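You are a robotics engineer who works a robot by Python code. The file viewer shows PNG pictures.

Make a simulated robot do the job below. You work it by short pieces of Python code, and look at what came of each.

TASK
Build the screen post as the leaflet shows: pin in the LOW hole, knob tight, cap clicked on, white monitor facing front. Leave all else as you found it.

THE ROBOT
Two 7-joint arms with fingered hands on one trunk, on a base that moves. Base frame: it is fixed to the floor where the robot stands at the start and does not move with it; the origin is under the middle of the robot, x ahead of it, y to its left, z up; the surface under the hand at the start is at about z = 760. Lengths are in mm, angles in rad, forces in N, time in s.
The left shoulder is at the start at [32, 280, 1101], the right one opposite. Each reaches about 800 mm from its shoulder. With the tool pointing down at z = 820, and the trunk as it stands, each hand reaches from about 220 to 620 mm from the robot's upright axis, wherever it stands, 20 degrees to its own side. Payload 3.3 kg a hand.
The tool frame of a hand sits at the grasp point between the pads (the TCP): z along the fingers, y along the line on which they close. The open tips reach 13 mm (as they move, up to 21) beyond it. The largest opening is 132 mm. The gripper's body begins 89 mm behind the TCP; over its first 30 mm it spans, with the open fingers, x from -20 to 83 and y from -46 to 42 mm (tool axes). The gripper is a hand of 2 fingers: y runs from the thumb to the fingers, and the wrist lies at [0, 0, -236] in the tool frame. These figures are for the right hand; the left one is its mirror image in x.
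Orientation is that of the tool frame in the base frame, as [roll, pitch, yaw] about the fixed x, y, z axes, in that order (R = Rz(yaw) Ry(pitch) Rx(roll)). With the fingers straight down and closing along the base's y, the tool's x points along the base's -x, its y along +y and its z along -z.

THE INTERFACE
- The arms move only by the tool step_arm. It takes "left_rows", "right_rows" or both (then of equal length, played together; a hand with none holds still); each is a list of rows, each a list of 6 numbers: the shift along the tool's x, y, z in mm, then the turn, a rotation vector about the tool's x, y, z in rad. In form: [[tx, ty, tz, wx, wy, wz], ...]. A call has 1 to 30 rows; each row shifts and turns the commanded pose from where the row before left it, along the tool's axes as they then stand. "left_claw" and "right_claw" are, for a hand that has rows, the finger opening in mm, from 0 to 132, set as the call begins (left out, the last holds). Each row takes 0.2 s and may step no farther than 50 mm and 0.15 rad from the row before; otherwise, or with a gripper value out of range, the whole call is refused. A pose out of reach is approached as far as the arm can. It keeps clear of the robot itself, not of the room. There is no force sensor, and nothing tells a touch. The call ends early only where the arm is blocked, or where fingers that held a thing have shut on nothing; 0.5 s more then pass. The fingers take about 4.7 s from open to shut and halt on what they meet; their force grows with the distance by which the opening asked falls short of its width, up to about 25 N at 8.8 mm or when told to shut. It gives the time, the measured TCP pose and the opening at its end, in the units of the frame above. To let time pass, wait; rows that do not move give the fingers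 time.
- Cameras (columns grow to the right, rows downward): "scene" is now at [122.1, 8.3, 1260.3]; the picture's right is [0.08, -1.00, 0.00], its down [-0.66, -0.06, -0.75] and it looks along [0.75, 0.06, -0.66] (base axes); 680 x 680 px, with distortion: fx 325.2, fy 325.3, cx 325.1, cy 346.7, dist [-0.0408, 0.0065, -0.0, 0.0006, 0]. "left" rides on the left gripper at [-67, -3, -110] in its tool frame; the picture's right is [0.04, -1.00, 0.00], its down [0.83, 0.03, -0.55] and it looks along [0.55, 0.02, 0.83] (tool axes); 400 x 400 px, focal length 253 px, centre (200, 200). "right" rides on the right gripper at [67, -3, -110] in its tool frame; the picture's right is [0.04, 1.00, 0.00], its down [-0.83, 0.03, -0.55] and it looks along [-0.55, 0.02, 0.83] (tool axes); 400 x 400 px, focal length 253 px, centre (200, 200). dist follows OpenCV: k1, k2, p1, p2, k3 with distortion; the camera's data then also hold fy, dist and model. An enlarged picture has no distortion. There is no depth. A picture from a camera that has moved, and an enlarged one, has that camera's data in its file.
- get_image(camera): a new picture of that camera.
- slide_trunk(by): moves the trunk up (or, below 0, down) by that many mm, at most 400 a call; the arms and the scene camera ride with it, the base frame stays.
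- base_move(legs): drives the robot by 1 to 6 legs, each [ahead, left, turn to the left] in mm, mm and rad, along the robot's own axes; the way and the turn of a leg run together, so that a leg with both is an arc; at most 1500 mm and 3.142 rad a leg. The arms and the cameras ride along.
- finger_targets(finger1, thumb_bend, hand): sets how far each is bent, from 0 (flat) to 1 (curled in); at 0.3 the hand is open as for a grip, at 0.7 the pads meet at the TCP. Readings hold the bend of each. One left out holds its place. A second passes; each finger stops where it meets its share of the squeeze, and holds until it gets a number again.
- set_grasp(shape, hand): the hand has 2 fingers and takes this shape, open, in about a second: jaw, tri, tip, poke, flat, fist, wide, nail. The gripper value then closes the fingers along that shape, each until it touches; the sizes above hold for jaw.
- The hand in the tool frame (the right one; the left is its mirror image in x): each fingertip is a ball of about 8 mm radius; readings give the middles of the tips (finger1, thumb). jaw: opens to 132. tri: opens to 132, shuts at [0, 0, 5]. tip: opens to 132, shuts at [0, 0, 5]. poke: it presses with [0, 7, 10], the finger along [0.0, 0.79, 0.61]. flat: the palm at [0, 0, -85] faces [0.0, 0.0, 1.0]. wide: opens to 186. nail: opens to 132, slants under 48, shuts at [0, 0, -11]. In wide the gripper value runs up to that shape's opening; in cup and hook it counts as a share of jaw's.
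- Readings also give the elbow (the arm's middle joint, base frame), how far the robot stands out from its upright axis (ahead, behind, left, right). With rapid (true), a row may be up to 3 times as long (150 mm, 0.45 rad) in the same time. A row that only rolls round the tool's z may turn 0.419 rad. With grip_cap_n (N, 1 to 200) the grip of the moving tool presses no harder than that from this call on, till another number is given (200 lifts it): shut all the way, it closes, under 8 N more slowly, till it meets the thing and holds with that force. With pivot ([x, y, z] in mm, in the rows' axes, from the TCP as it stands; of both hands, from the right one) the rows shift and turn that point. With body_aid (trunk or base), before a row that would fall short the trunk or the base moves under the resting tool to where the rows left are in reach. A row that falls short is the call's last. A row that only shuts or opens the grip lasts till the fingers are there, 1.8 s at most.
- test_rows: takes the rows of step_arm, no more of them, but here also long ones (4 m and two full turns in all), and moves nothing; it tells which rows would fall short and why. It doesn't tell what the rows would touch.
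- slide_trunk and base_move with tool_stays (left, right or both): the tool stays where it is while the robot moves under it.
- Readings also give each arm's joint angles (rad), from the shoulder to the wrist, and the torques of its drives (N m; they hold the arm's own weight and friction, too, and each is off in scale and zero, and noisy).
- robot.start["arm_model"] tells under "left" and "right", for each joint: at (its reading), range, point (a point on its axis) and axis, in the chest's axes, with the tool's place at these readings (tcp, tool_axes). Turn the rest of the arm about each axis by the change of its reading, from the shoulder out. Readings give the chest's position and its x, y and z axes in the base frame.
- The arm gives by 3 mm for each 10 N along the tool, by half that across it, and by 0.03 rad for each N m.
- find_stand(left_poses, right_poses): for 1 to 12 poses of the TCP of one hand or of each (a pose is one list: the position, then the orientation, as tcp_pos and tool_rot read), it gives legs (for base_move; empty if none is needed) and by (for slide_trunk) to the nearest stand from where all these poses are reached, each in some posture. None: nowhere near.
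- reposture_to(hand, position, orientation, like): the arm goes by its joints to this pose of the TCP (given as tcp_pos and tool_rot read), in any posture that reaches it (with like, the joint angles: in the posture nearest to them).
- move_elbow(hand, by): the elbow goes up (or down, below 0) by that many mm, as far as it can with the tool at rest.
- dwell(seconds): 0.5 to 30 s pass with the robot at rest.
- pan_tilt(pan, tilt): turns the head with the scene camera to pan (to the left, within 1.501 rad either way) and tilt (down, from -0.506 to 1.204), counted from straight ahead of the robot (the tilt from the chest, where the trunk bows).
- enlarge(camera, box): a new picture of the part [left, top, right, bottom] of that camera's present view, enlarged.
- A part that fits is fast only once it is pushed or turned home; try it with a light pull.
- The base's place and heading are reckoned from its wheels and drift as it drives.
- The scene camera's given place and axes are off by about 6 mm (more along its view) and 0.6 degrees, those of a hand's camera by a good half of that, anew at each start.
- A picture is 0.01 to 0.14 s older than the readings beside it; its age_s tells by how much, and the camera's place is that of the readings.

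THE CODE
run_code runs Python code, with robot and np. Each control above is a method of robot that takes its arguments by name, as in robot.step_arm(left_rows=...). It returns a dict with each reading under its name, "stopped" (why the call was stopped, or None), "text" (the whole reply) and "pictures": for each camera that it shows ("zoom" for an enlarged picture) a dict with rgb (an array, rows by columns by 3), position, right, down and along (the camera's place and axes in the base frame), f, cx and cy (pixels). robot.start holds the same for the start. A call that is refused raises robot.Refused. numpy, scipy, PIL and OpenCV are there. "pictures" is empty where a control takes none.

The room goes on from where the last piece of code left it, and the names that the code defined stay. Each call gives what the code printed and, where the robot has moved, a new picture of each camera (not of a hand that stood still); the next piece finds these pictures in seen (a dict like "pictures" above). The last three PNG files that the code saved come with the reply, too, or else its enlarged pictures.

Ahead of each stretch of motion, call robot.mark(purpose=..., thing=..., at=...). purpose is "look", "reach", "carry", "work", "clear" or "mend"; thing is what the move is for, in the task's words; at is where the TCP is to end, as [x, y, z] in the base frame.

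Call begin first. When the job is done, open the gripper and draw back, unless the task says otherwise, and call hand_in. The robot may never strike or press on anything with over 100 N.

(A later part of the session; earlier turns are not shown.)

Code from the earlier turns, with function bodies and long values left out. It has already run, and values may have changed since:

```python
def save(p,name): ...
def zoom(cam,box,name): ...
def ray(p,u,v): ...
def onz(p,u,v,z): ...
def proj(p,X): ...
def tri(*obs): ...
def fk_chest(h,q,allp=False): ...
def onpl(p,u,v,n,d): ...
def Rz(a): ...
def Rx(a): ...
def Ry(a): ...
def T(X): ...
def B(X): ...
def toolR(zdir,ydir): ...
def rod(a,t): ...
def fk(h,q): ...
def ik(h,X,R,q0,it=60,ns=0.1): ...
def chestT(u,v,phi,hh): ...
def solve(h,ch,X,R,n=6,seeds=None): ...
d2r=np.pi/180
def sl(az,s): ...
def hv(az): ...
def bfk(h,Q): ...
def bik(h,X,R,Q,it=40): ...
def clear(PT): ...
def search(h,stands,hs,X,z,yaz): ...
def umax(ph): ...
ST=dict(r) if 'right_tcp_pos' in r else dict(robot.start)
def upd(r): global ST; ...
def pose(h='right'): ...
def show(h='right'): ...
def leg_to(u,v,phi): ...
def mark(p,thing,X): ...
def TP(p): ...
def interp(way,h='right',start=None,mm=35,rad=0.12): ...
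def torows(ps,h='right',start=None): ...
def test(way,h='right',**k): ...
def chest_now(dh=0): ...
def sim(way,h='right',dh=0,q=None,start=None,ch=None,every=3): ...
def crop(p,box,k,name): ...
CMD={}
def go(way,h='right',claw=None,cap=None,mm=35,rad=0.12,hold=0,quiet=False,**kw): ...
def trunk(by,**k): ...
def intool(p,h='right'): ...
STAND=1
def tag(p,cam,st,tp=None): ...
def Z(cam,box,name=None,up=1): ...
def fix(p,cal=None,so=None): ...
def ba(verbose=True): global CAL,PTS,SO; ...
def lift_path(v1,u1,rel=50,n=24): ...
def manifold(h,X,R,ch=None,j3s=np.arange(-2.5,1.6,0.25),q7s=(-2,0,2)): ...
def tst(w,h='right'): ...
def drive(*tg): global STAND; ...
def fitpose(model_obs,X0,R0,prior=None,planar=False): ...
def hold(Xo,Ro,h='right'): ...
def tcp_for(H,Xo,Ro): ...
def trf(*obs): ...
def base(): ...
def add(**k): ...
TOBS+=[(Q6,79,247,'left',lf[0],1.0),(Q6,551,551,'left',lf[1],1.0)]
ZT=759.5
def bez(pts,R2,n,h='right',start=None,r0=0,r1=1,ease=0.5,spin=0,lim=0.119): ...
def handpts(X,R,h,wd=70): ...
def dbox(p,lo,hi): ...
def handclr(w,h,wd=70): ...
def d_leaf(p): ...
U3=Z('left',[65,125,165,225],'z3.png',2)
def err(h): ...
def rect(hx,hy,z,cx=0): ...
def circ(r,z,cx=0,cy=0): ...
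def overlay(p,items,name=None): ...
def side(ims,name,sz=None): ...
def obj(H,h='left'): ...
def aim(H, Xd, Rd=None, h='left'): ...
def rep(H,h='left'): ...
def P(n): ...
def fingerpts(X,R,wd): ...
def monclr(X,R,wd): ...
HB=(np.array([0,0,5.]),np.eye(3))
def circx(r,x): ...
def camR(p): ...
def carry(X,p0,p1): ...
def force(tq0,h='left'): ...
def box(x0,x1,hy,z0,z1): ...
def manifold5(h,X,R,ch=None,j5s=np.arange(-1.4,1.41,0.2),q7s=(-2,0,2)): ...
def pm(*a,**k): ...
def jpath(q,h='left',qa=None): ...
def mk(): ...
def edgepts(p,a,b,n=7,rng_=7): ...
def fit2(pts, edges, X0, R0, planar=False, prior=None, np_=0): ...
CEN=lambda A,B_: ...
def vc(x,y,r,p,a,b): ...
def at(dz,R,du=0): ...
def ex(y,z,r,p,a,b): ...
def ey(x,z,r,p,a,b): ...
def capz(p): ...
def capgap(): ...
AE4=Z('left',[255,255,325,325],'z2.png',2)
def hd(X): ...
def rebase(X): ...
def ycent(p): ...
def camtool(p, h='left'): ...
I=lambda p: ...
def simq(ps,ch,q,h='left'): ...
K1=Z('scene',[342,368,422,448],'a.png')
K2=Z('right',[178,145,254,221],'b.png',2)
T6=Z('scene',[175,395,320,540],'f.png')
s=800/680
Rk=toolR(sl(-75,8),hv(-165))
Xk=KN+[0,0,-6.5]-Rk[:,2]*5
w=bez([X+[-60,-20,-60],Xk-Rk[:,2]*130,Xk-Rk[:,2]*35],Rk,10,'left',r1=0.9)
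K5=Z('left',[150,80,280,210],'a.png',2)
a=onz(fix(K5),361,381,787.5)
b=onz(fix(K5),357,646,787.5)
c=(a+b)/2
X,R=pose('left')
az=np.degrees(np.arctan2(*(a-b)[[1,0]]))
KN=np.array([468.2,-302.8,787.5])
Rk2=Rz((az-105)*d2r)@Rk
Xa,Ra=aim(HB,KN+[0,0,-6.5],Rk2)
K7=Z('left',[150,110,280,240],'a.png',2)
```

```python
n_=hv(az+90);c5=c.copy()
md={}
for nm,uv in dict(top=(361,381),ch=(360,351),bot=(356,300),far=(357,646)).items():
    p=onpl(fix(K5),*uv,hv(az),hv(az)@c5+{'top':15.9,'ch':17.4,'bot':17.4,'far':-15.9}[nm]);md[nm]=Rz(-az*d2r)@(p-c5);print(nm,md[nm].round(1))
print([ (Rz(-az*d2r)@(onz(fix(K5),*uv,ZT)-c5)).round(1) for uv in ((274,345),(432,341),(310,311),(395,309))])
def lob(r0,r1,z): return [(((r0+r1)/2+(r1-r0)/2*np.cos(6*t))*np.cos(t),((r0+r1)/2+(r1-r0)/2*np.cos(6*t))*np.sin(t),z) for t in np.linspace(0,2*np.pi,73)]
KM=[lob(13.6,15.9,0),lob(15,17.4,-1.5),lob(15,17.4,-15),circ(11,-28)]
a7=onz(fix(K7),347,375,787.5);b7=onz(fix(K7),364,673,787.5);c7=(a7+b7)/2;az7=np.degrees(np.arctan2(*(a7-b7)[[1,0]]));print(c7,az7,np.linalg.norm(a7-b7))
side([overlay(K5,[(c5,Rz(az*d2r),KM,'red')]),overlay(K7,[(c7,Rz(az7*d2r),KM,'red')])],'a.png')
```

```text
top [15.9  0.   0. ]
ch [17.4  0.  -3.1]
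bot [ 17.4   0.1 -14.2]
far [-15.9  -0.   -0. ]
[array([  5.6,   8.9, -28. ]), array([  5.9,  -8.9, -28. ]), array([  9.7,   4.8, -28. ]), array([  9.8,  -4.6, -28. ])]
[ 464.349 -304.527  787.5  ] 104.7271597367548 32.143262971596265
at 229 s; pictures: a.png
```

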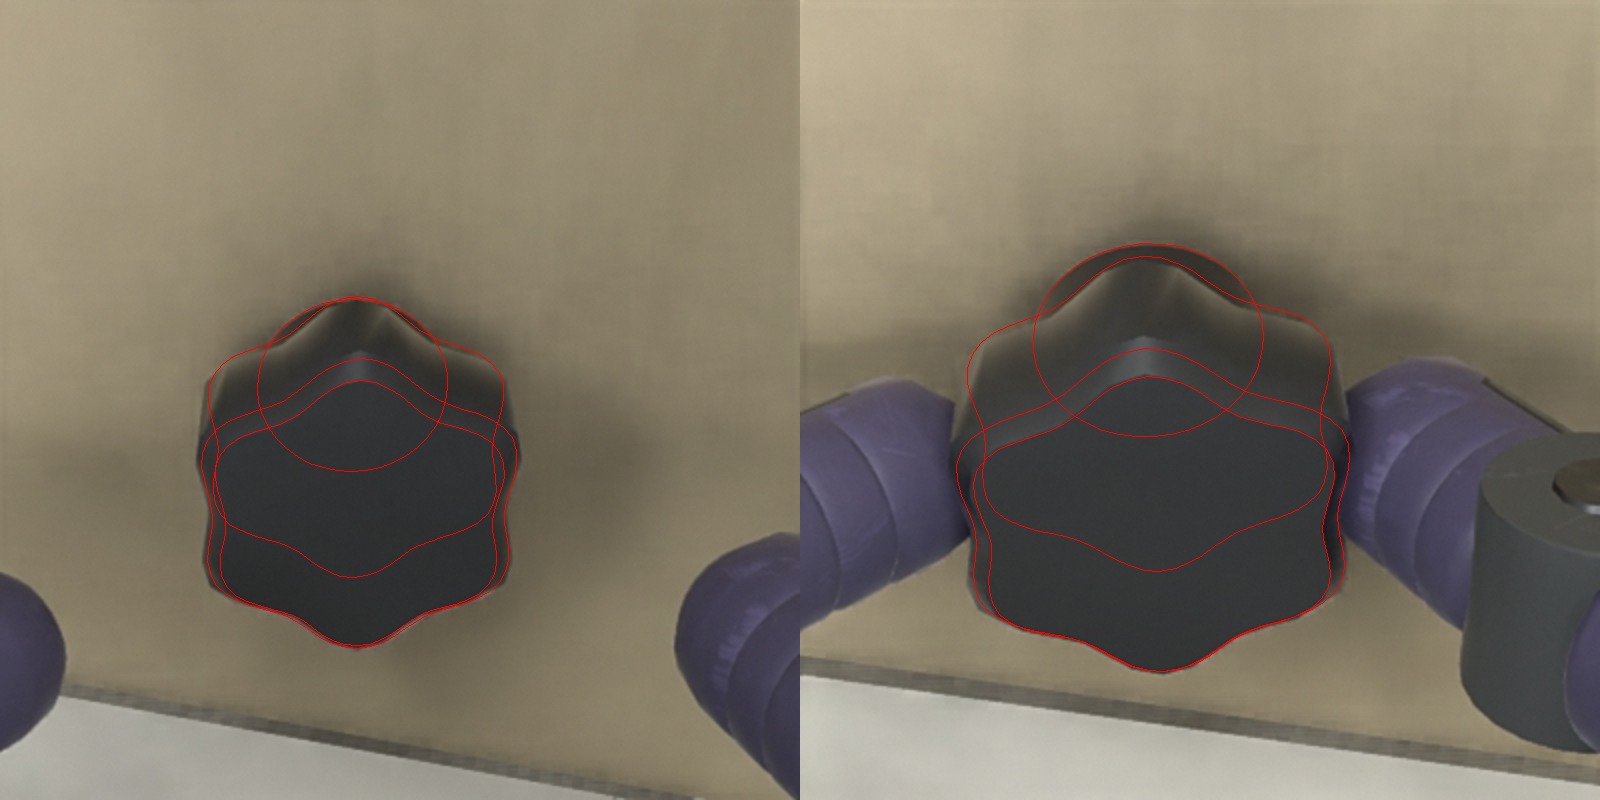

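```python
KM=[lob(13.8,15.9,0),lob(15.3,17.8,-2.5),lob(15.3,17.8,-13.5),circ(10.8,-28)]
HK=hold(c7,Rz(az7*d2r),'left');print(HK[0])
SD=np.array([675.7,-536.7,997.])
X,R=CMD['left']
for a0 in (240,255):
    Xt,Rt=tcp_for(HK,SD+[0,0,28+14],Rz(a0*d2r))
    w=bez([X+[0,10,130],[560,-290,1060],Xt+[-25,70,50],Xt],Rt,14,'left',r0=0.25,r1=0.95,spin=a0-az7,lim=0.119)
    print(a0,len(w));handclr(w,'left',30);q=sim(w,'left',every=6);tst(w,'left')
    ws=[tcp_for(HK,SD+[0,0,24],Rz(a*d2r)) for a in np.arange(a0,59,-6)]
    print(simq(ws,chest_now(),q))
```

```text
[ 2.249  1.81  -1.292]
240 36
{'leaf': (-4, 15), 'post': (39, 35), 'mon': (4, 0), 'table': (18, 0)}
0 [ 467. -301.  793.] [ 0.33  0.77 -1.63  1.39 -0.19 -0.53 -0.35] e0.0 elb [ 522. -143. 1257.] clr 32
6 [ 478. -299.  861.] [ 0.16  0.96 -1.26  1.73 -0.4  -0.69 -0.4 ] e0.0 elb [ 529.  -92. 1288.] clr 42
12 [ 514. -313.  949.] [ 0.25  1.09 -1.06  2.02 -0.86 -0.78  0.19] e0.0 elb [ 556.  -85. 1326.] clr 71
18 [ 570. -362. 1022.] [ 1.05  1.01 -1.59  2.06 -1.25 -0.6   1.42] e0.0 elb [ 613. -171. 1384.] clr 128
24 [ 625. -437. 1056.] [ 1.45  0.71 -1.89  1.69 -1.26 -0.25  2.1 ] e0.0 elb [ 622. -271. 1437.] clr 177
30 [ 660. -506. 1052.] [ 1.41  0.4  -1.83  1.02 -1.32 -0.06  2.35] e0.0 elb [ 588. -356. 1423.] clr 194
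35 [ 673. -537. 1037.] [ 1.34  0.06 -1.99  0.3  -1.29  0.22  2.19] e0.1 elb [ 521. -427. 1396.] clr 191
every row is in reach
(array([ 1.306,  0.41 , -1.774,  0.702, -1.104,  0.19 , -0.947]), np.float64(0.0), np.float64(0.21), 170)
255 40
{'leaf': (-4, 17), 'post': (31, 39), 'mon': (3, 0), 'table': (17, 0)}
0 [ 467. -301.  792.] [ 0.33  0.77 -1.63  1.38 -0.19 -0.53 -0.36] e0.0 elb [ 521. -143. 1256.] clr 32
6 [ 475. -298.  852.] [ 0.16  0.93 -1.27  1.69 -0.37 -0.68 -0.43] e0.0 elb [ 525.  -95. 1282.] clr 41
12 [ 504. -307.  930.] [ 0.19  1.08 -1.07  1.97 -0.73 -0.76 -0.04] e0.0 elb [ 548.  -80. 1319.] clr 61
18 [ 551. -342. 1002.] [ 0.77  1.05 -1.37  2.08 -1.23 -0.7   1.18] e0.0 elb [ 597. -141. 1357.] clr 108
24 [ 604. -405. 1047.] [ 1.4   0.82 -1.87  1.87 -1.26 -0.36  2.05] e0.0 elb [ 626. -241. 1428.] clr 160
30 [ 645. -474. 1058.] [ 1.45  0.54 -1.87  1.33 -1.31 -0.1   2.45] e0.0 elb [ 607. -321. 1434.] clr 190
36 [ 668. -524. 1046.] [ 1.34  0.15 -1.74  0.4  -1.39 -0.01  2.39] e0.0 elb [ 542. -411. 1403.] clr 198
39 [ 673. -538. 1037.] [ 1.38  0.02 -2.4   0.37 -1.14  0.59  2.66] e0.0 elb [ 518. -431. 1397.] clr 195
every row is in reach
(array([ 1.303,  0.425, -1.759,  0.731, -1.102,  0.166, -0.887]), np.float64(0.0), np.float64(0.03), 170)
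at 229 s; pictures: scene
```

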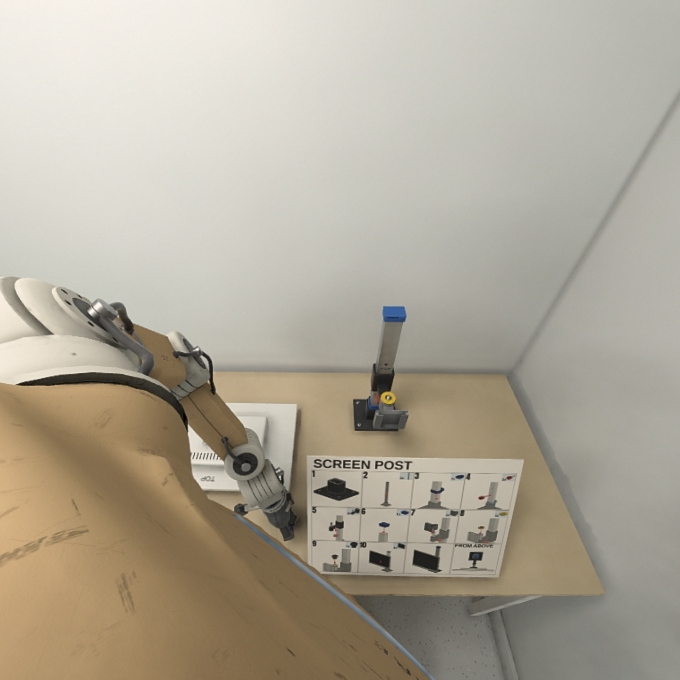

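```python
for p in (K1,K2): d=p['position']-SD;print(np.degrees(np.arctan2(d[1],d[0]))%360,np.degrees(np.arctan2(d[2],np.hypot(*d[:2]))))
for a0 in (195,230):
    Xt,Rt=tcp_for(HK,SD+[0,0,28+12],Rz(a0*d2r))
    w=bez([X+[0,15,120],[610,-255,1030],Xt+[-20,90,55],Xt],Rt,14,'left',r0=0.15,r1=1,spin=a0-az7,lim=0.119)
    print(a0,len(w));handclr(w,'left',30);q=sim(w,'left',every=6);tst(w,'left')
    ws=[tcp_for(HK,SD+[0,0,24],Rz(a*d2r)) for a in np.arange(a0,49,-6)]
    print(simq(ws,chest_now(),q));handclr(w+ws,'left',30)
```

```text
162.94706010439165 52.44442597630479
209.19666221494992 44.1978198935933
195 20
{'leaf': (4, 8), 'post': (52, 19), 'mon': (5, 0), 'table': (24, 0)}
0 [ 467. -300.  799.] [ 0.33  0.79 -1.63  1.42 -0.19 -0.55 -0.35] e0.0 elb [ 525. -140. 1260.] clr 34
6 [ 525. -297.  931.] [ 0.26  1.13 -1.15  1.95 -0.69 -0.72  0.12] e0.0 elb [ 558.  -79. 1333.] clr 66
12 [ 628. -397. 1042.] [ 1.19  0.96 -1.59  1.83 -1.26 -0.43  1.3 ] e0.0 elb [ 621. -193. 1403.] clr 166
18 [ 671. -525. 1041.] [ 1.38  0.42 -1.81  1.04 -1.22 -0.13  1.66] e0.0 elb [ 590. -350. 1415.] clr 186
19 [ 673. -535. 1035.] [ 1.36  0.35 -1.8   0.9  -1.23 -0.12  1.64] e0.0 elb [ 579. -366. 1408.] clr 183
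every row is in reach
(array([ 1.317,  0.358, -1.84 ,  0.608, -1.107,  0.277, -1.121]), np.float64(0.0), np.float64(0.26), 170)
{'leaf': (4, 8), 'post': (23, 39), 'mon': (5, 0), 'table': (24, 0)}
230 27
{'leaf': (4, 11), 'post': (45, 26), 'mon': (4, 0), 'table': (20, 0)}
0 [ 467. -300.  795.] [ 0.33  0.78 -1.63  1.4  -0.19 -0.54 -0.35] e0.0 elb [ 523. -142. 1258.] clr 33
6 [ 497. -292.  886.] [ 0.17  1.04 -1.21  1.82 -0.47 -0.72 -0.19] e0.0 elb [ 539.  -82. 1306.] clr 48
12 [ 573. -325.  991.] [ 0.57  1.11 -1.14  2.01 -1.17 -0.69  0.99] e0.0 elb [ 584. -113. 1351.] clr 105
18 [ 640. -425. 1050.] [ 1.4   0.78 -1.83  1.67 -1.25 -0.29  1.91] e0.0 elb [ 624. -251. 1428.] clr 178
24 [ 669. -520. 1044.] [ 1.38  0.34 -1.82  0.87 -1.3  -0.06  2.13] e0.0 elb [ 577. -370. 1414.] clr 191
26 [ 673. -537. 1035.] [ 1.33  0.16 -1.79  0.48 -1.31 -0.01  2.04] e0.0 elb [ 543. -408. 1399.] clr 187
every row is in reach
(array([ 1.319,  0.351, -1.85 ,  0.597, -1.107,  0.289, -1.139]), np.float64(0.0), np.float64(0.2), 170)
{'leaf': (4, 11), 'post': (23, 52), 'mon': (4, 0), 'table': (20, 0)}
at 229 s; pictures: scene
```

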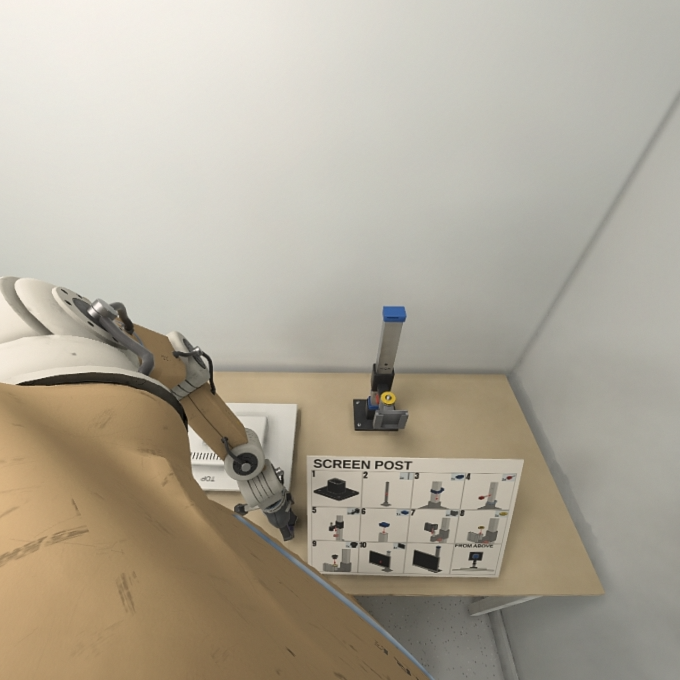

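```python
a0=187
Xt,Rt=tcp_for(HK,SD+[0,0,28+12],Rz(a0*d2r))
w=bez([X+[0,45,120],[640,-200,1020],Xt+[-15,90,55],Xt],Rt,14,'left',r0=0.2,r1=1,spin=a0-az7,lim=0.119)
handclr(w,'left',30)
cl=min((d_leaf(handpts(a,b,'left',30)[0])-handpts(a,b,'left',30)[1]).min() for a,b,_ in w)
if cl>18 and tst(w,'left'):
    mark('carry','black knob',Xt-[0,0,14])
    go(w,'left');rep(HK)
    K8=Z('left',[140,90,280,230],'a.png',2)
    K9=Z('scene',[358,358,418,418],'b.png')
    K10=Z('right',[168,136,228,196],'c.png',2)
```

```text
{'leaf': (27, 0), 'post': (52, 18), 'mon': (6, 0), 'table': (25, 0)}
every row is in reach
t 233.8 left X [ 674.5 -535.9 1035.4] z [ 0.141  0.016 -0.99 ] y [ 0.097 -0.995 -0.003] w 29.8
  q [ 1.326  0.41  -1.677  0.981 -1.265 -0.216  1.499] tq [15.17  0.66  3.86  0.64  0.03 -0.14 -0.04] elb [ 583. -352. 1402.] h 371 base [ 121.1 -387. ] -47.67
  err [ 1.  -0.8  0. ] [0.17 0.07 0.03]
  obj [ 676.7 -537.5 1037. ] [  -0.18   -0.05 -172.97]
at 234 s; pictures: scene, left, a.png, b.png, c.png
```

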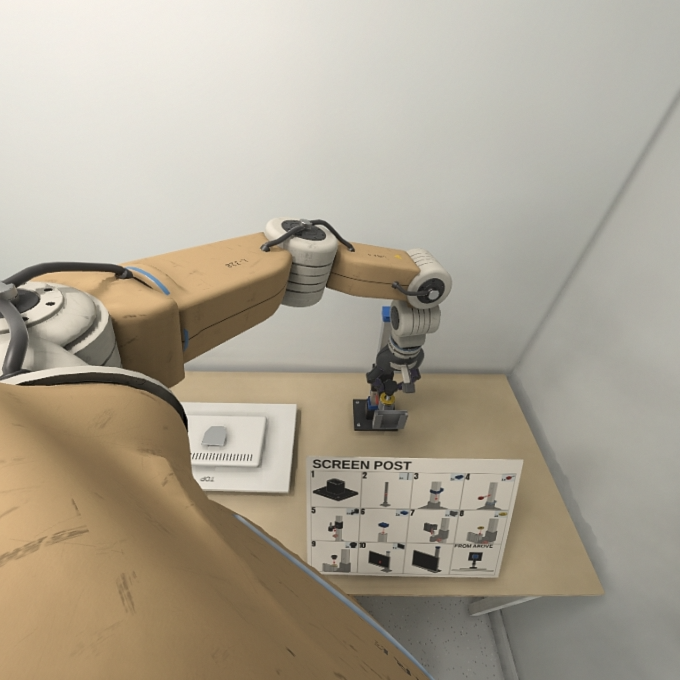

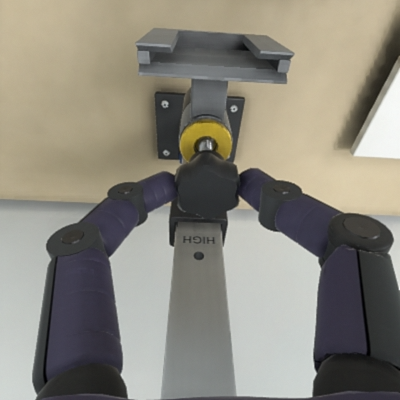

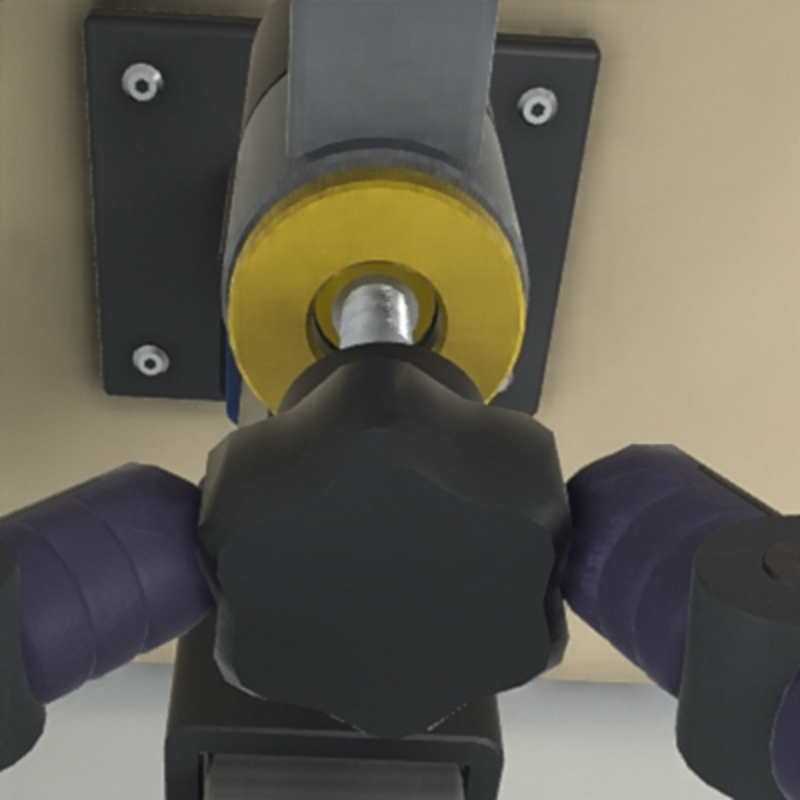

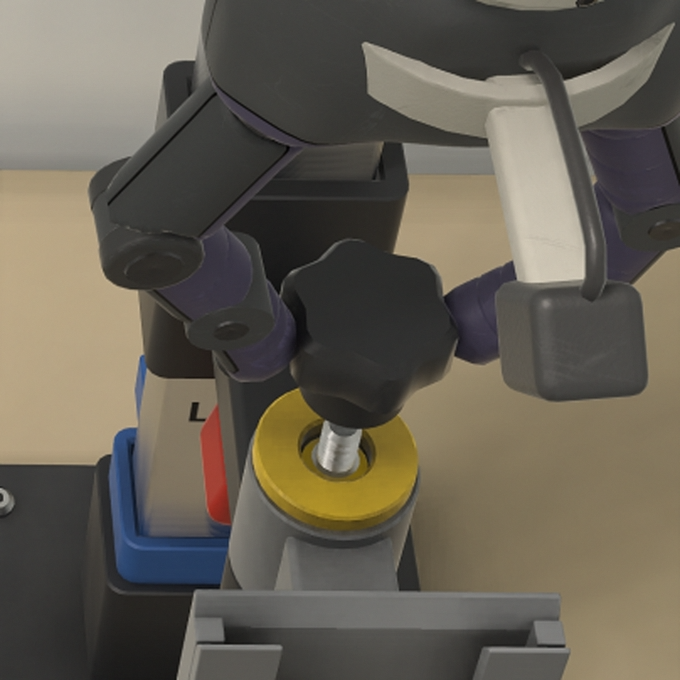

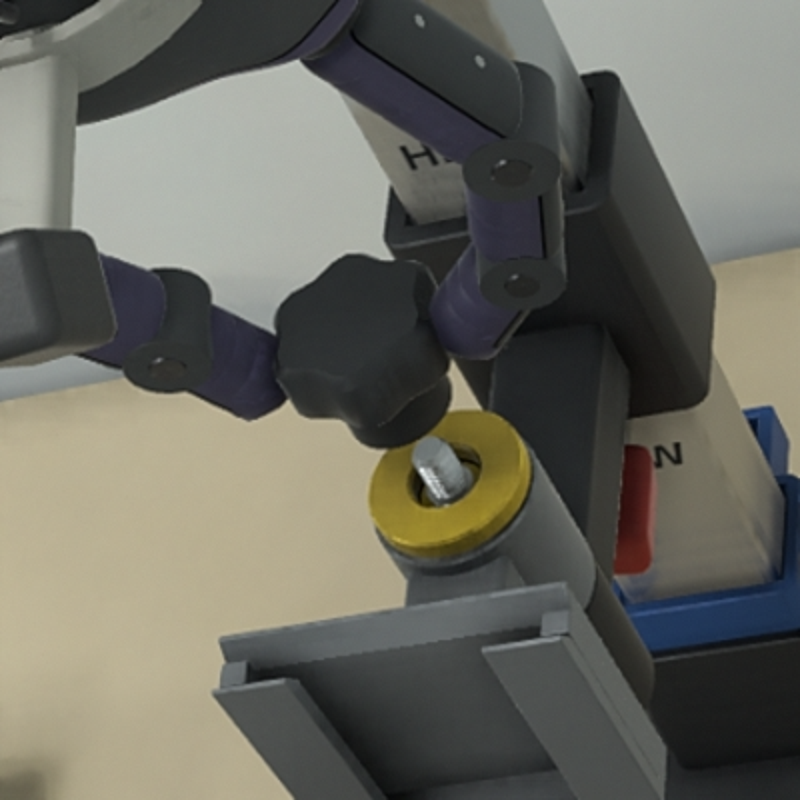

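```python
SM=[circ(3,0),circ(4,-1),circ(4,-12),circ(18,-15),circ(16.5,-9.5)]
Xo,Ro=obj(HK)
def ov3(ps,items,name,sz=760): side([overlay(p,items) for p in ps],name,sz)
ov3([K8,K9],[(Xo,Ro,KM,'red'),(SD,np.eye(3),SM,'cyan')],'a.png')
overlay(K10,[(Xo,Ro,KM,'red'),(SD,np.eye(3),SM,'cyan')],'b.png')
```

```text
at 234 s; pictures: a.png, b.png
```

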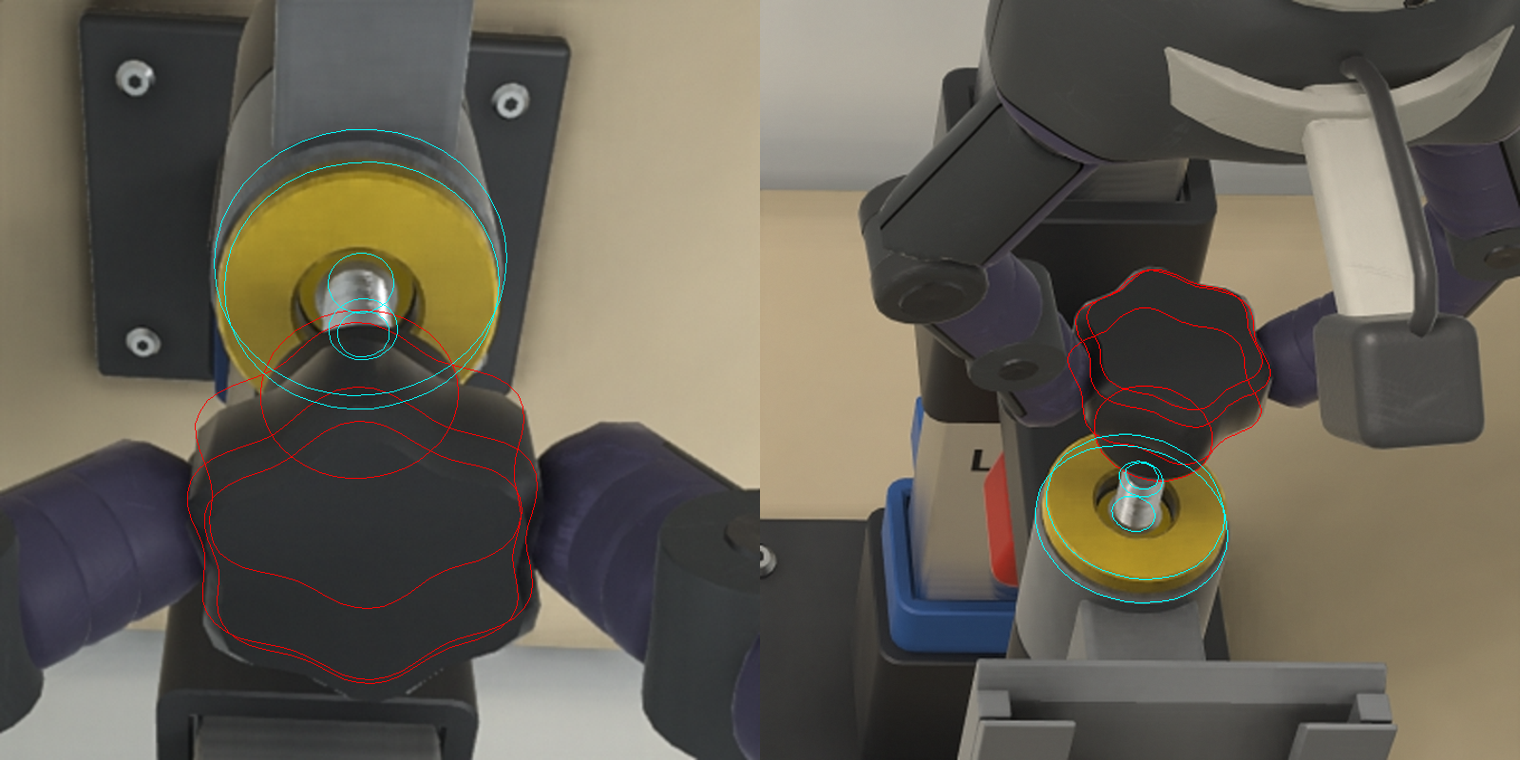

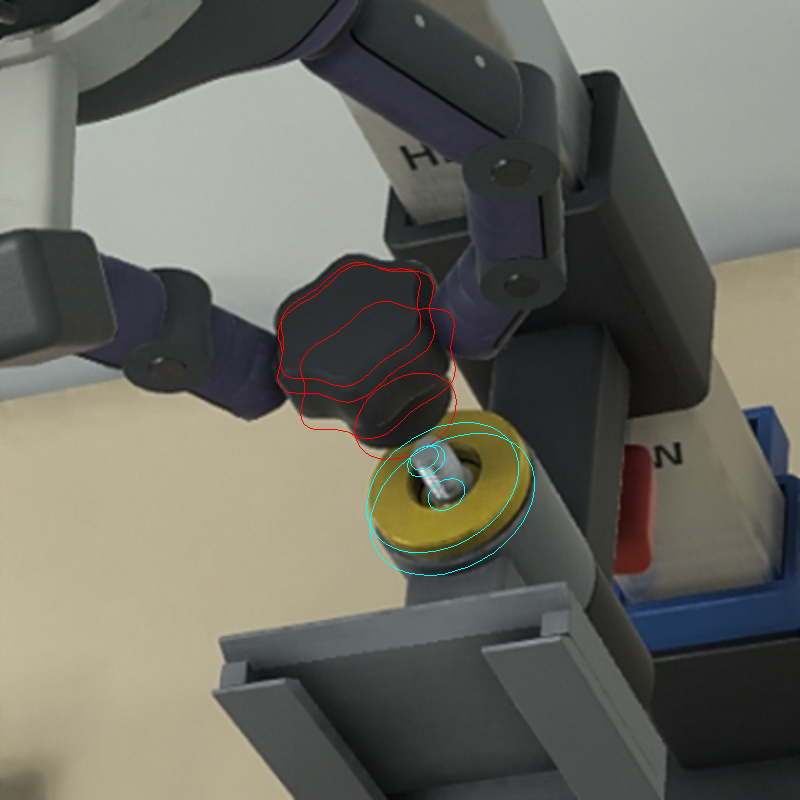

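```python
Xc,Rc_=CMD['left']
go([(Xc+[-0.3,0.3,-10],Rc_,5),(Xc+[-0.3,0.3,-15],Rc_,2.5)],'left');rep(HK)
def look3(n=''):
    a=Z('left',[140,110,280,250],'a.png',2);b=Z('scene',[358,362,418,422],'b.png');c=Z('right',[168,138,228,198],'c.png',2)
    side([I(a),I(b),I(c)],'a.png',600);import os;os.remove('b.png');os.remove('c.png');return a,b,c
L1=look3()
Xo,Ro=obj(HK);ov3(L1,[(Xo,Ro,KM[:2]+KM[3:],'red'),(SD,np.eye(3),SM[3:],'cyan')],'b.png',600)
```

```text
t 235.0 left X [ 672.5 -534.  1021.7] z [ 0.141  0.016 -0.99 ] y [ 0.097 -0.995 -0.003] w 29.8
  q [ 1.297  0.4   -1.686  0.953 -1.23  -0.222  1.482] tq [14.53  0.75  3.35  0.72 -0.1  -0.1  -0.12] elb [ 585. -350. 1395.] h 371 base [ 121.1 -386.9] -47.67
  err [-0.6  0.8  1.3] [0.17 0.07 0.03]
  obj [ 674.8 -535.6 1023.3] [  -0.18   -0.05 -172.97]
at 235 s; pictures: scene, left, a.png, b.png
```

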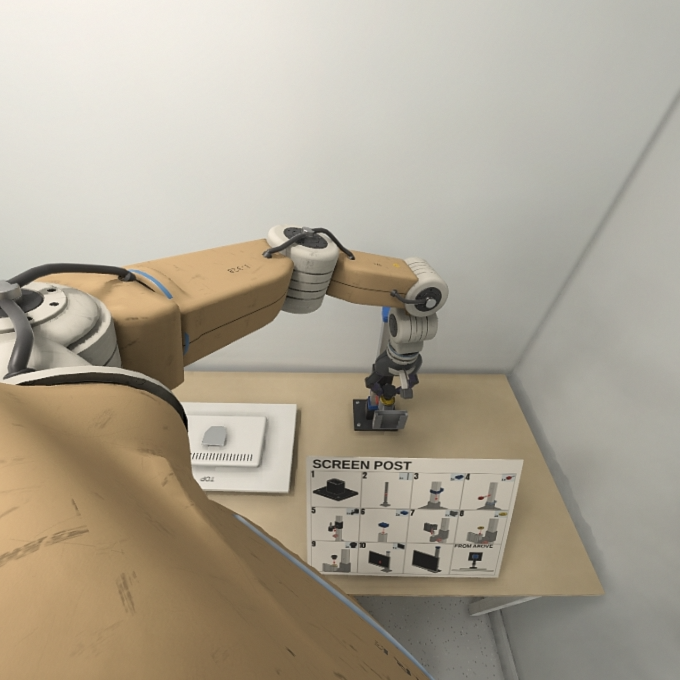

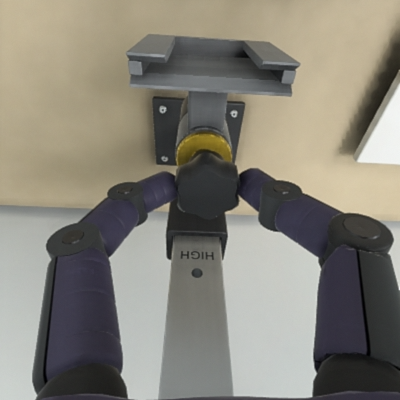

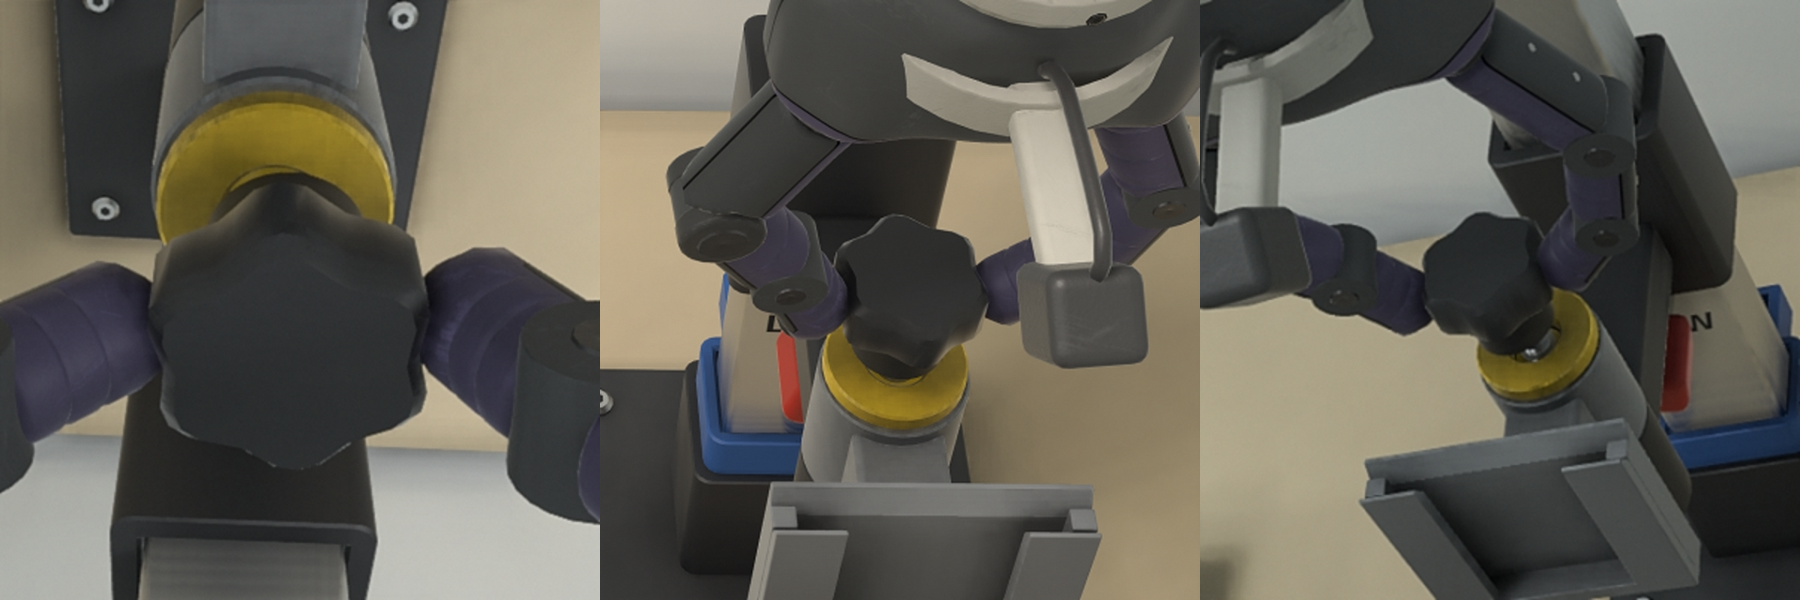

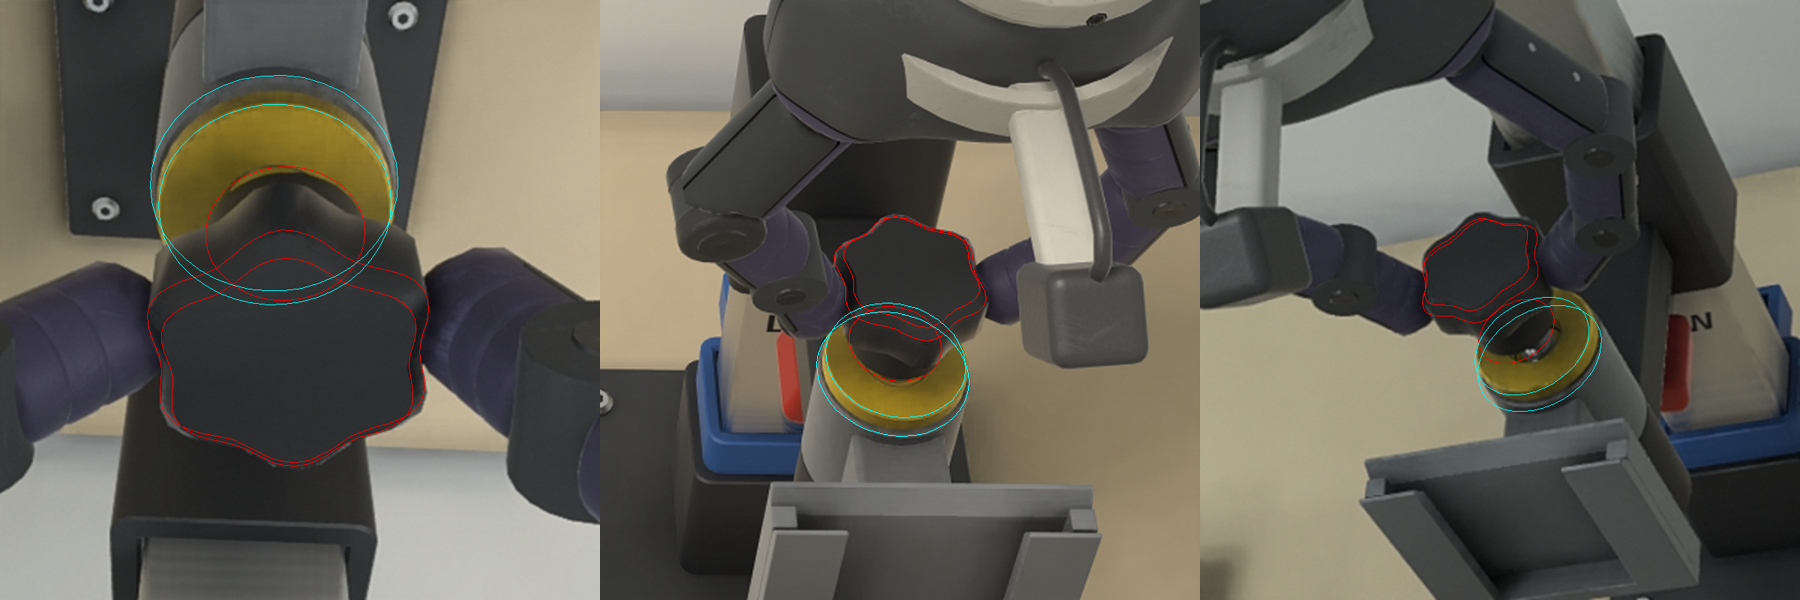

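```python
tq0=np.array(ST['left_joint torques'])
Xc,Rc_=CMD['left']
go([(Xc+[0.8,-0.9,-1.5],Rc_,2),(Xc+[0.8,-0.9,-4.5],Rc_,1.6)],'left');rep(HK);print(force(tq0))
L2=look3()
Xo,Ro=obj(HK);ov3(L2,[(Xo,Ro,KM[:2]+KM[3:],'red'),(SD,np.eye(3),SM[3:],'cyan')],'b.png',600)
```

```text
t 236.2 left X [ 673.3 -535.3 1016.9] z [ 0.141  0.016 -0.99 ] y [ 0.097 -0.995 -0.003] w 29.4
  q [ 1.29   0.38  -1.693  0.913 -1.216 -0.211  1.461] tq [13.71 -0.64  2.79  0.52  0.38  0.16 -0.1 ] elb [ 581. -354. 1393.] h 371 base [ 121.1 -386.9] -47.67
  err [-0.7  0.4  1. ] [0.17 0.07 0.03]
  obj [ 675.5 -536.9 1018.5] [  -0.18   -0.05 -172.97]
[ 0.2 -1.6 -4.5]
at 236 s; pictures: scene, left, a.png, b.png
```

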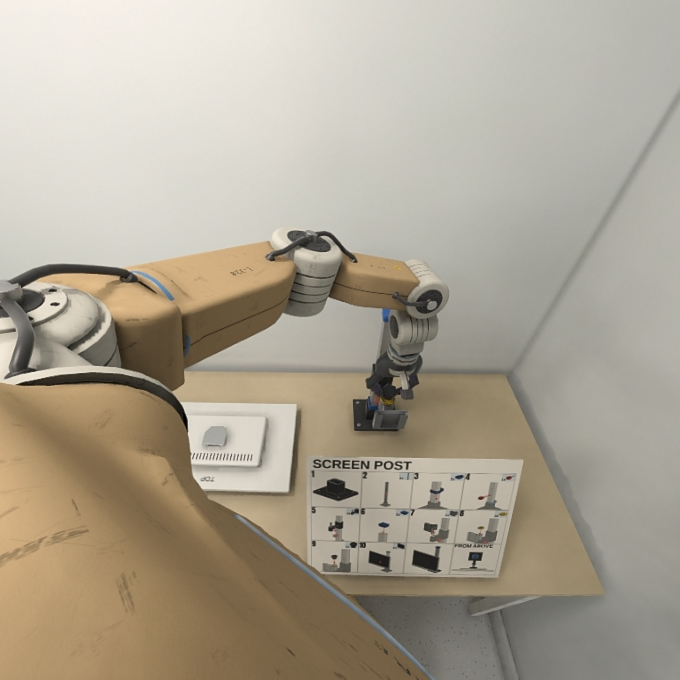

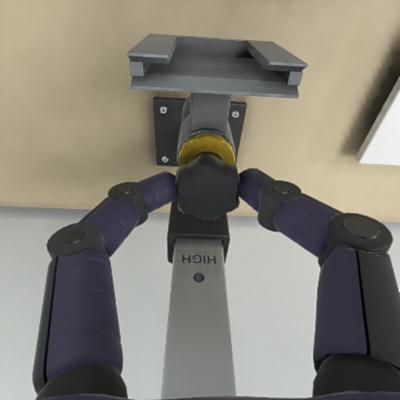

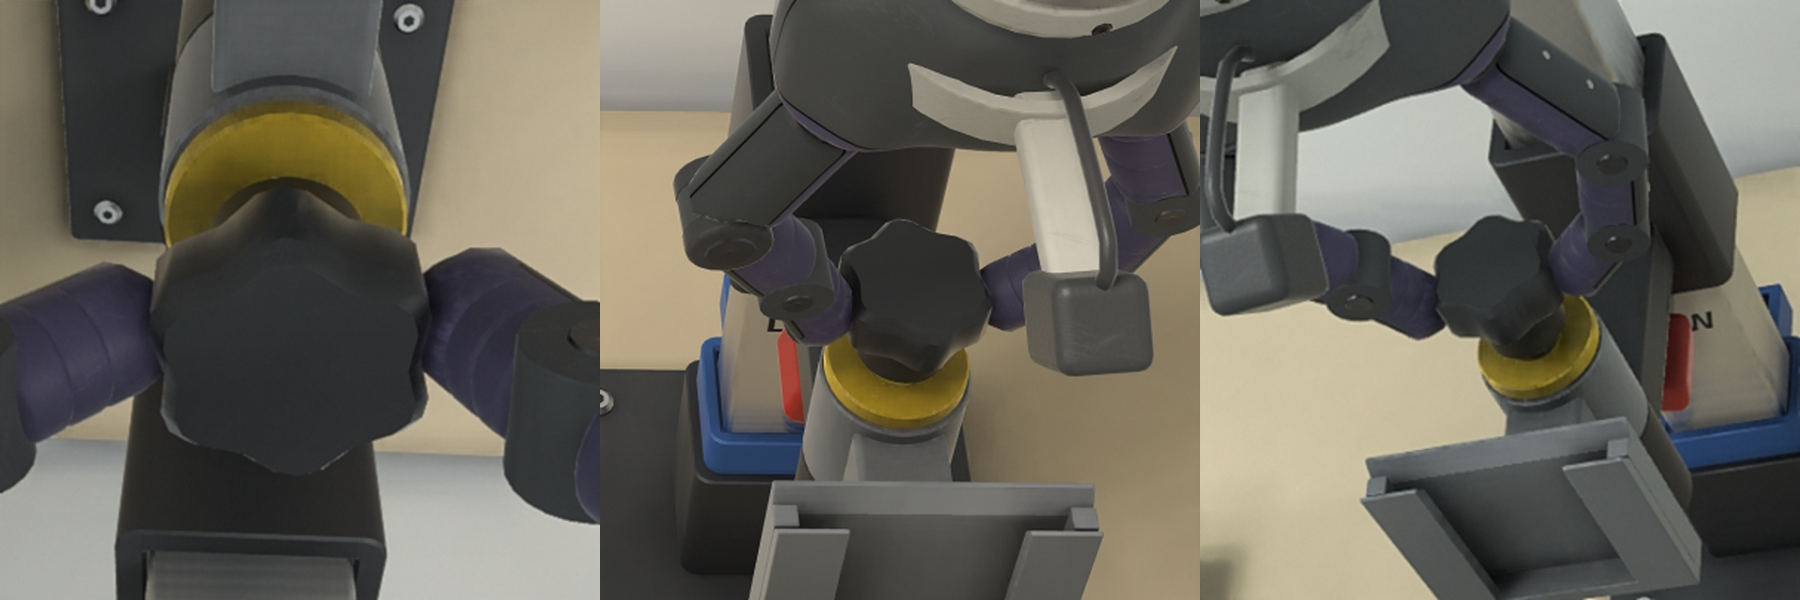

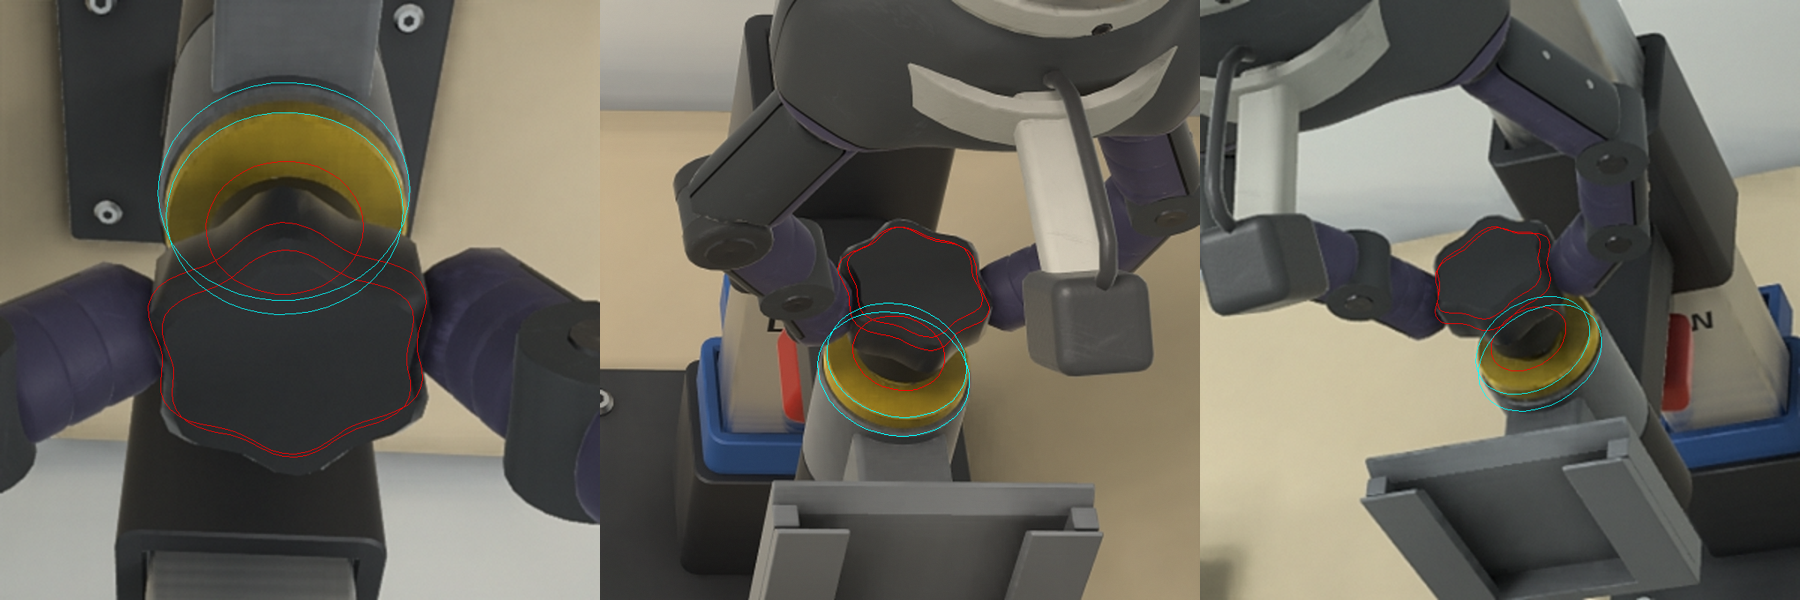

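```python
Xc,Rc_=CMD['left'];AX=Xc+Rc_@HK[0];print(AX)
def turn(deg,dz=0,step=6.5,ax=None):
    Xc,Rc_=CMD['left'];ax=AX if ax is None else ax;n=int(np.ceil(abs(deg)/step));o=np.array([ax[0],ax[1],0])
    return [(o+Rz(deg*d2r*i/n)@(Xc-o)+[0,0,dz*i/n],Rz(deg*d2r*i/n)@Rc_) for i in range(1,n+1)]
w=turn(-132,-0.6,8.4)
handclr(w,'left',45)
mark('work','black knob',w[-1][0])
go(w,'left',rad=0.149);rep(HK);print(force(tq0))
L3=look3()
Xo,Ro=obj(HK);ov3(L3,[(Xo,Ro,KM[:2]+KM[3:],'red'),(SD,np.eye(3),SM[3:],'cyan')],'b.png',600)
```

```text
[ 676.2 -537.3 1017.5]
{'leaf': (93, 0), 'post': (17, 12), 'mon': (259, 0), 'table': (241, 15)}
t 239.9 left X [ 678.4 -536.9 1015.8] z [-0.091 -0.116 -0.989] y [-0.799  0.601  0.003] w 29.9
  q [ 1.449  0.412 -2.213  0.887 -0.822  0.422 -0.726] tq [14.74  0.68  1.89 -2.09  0.47 -0.53 -0.16] elb [ 592. -350. 1420.] h 371 base [ 121.1 -386.9] -47.67
  err [-0.5 -0.1  0.5] [-0.16  0.26 -0.48]
  obj [ 675.7 -537.4 1017.4] [ 0.12  0.28 54.52]
[ 3.7 -1.3 -1.8]
at 240 s; pictures: scene, left, a.png, b.png
```

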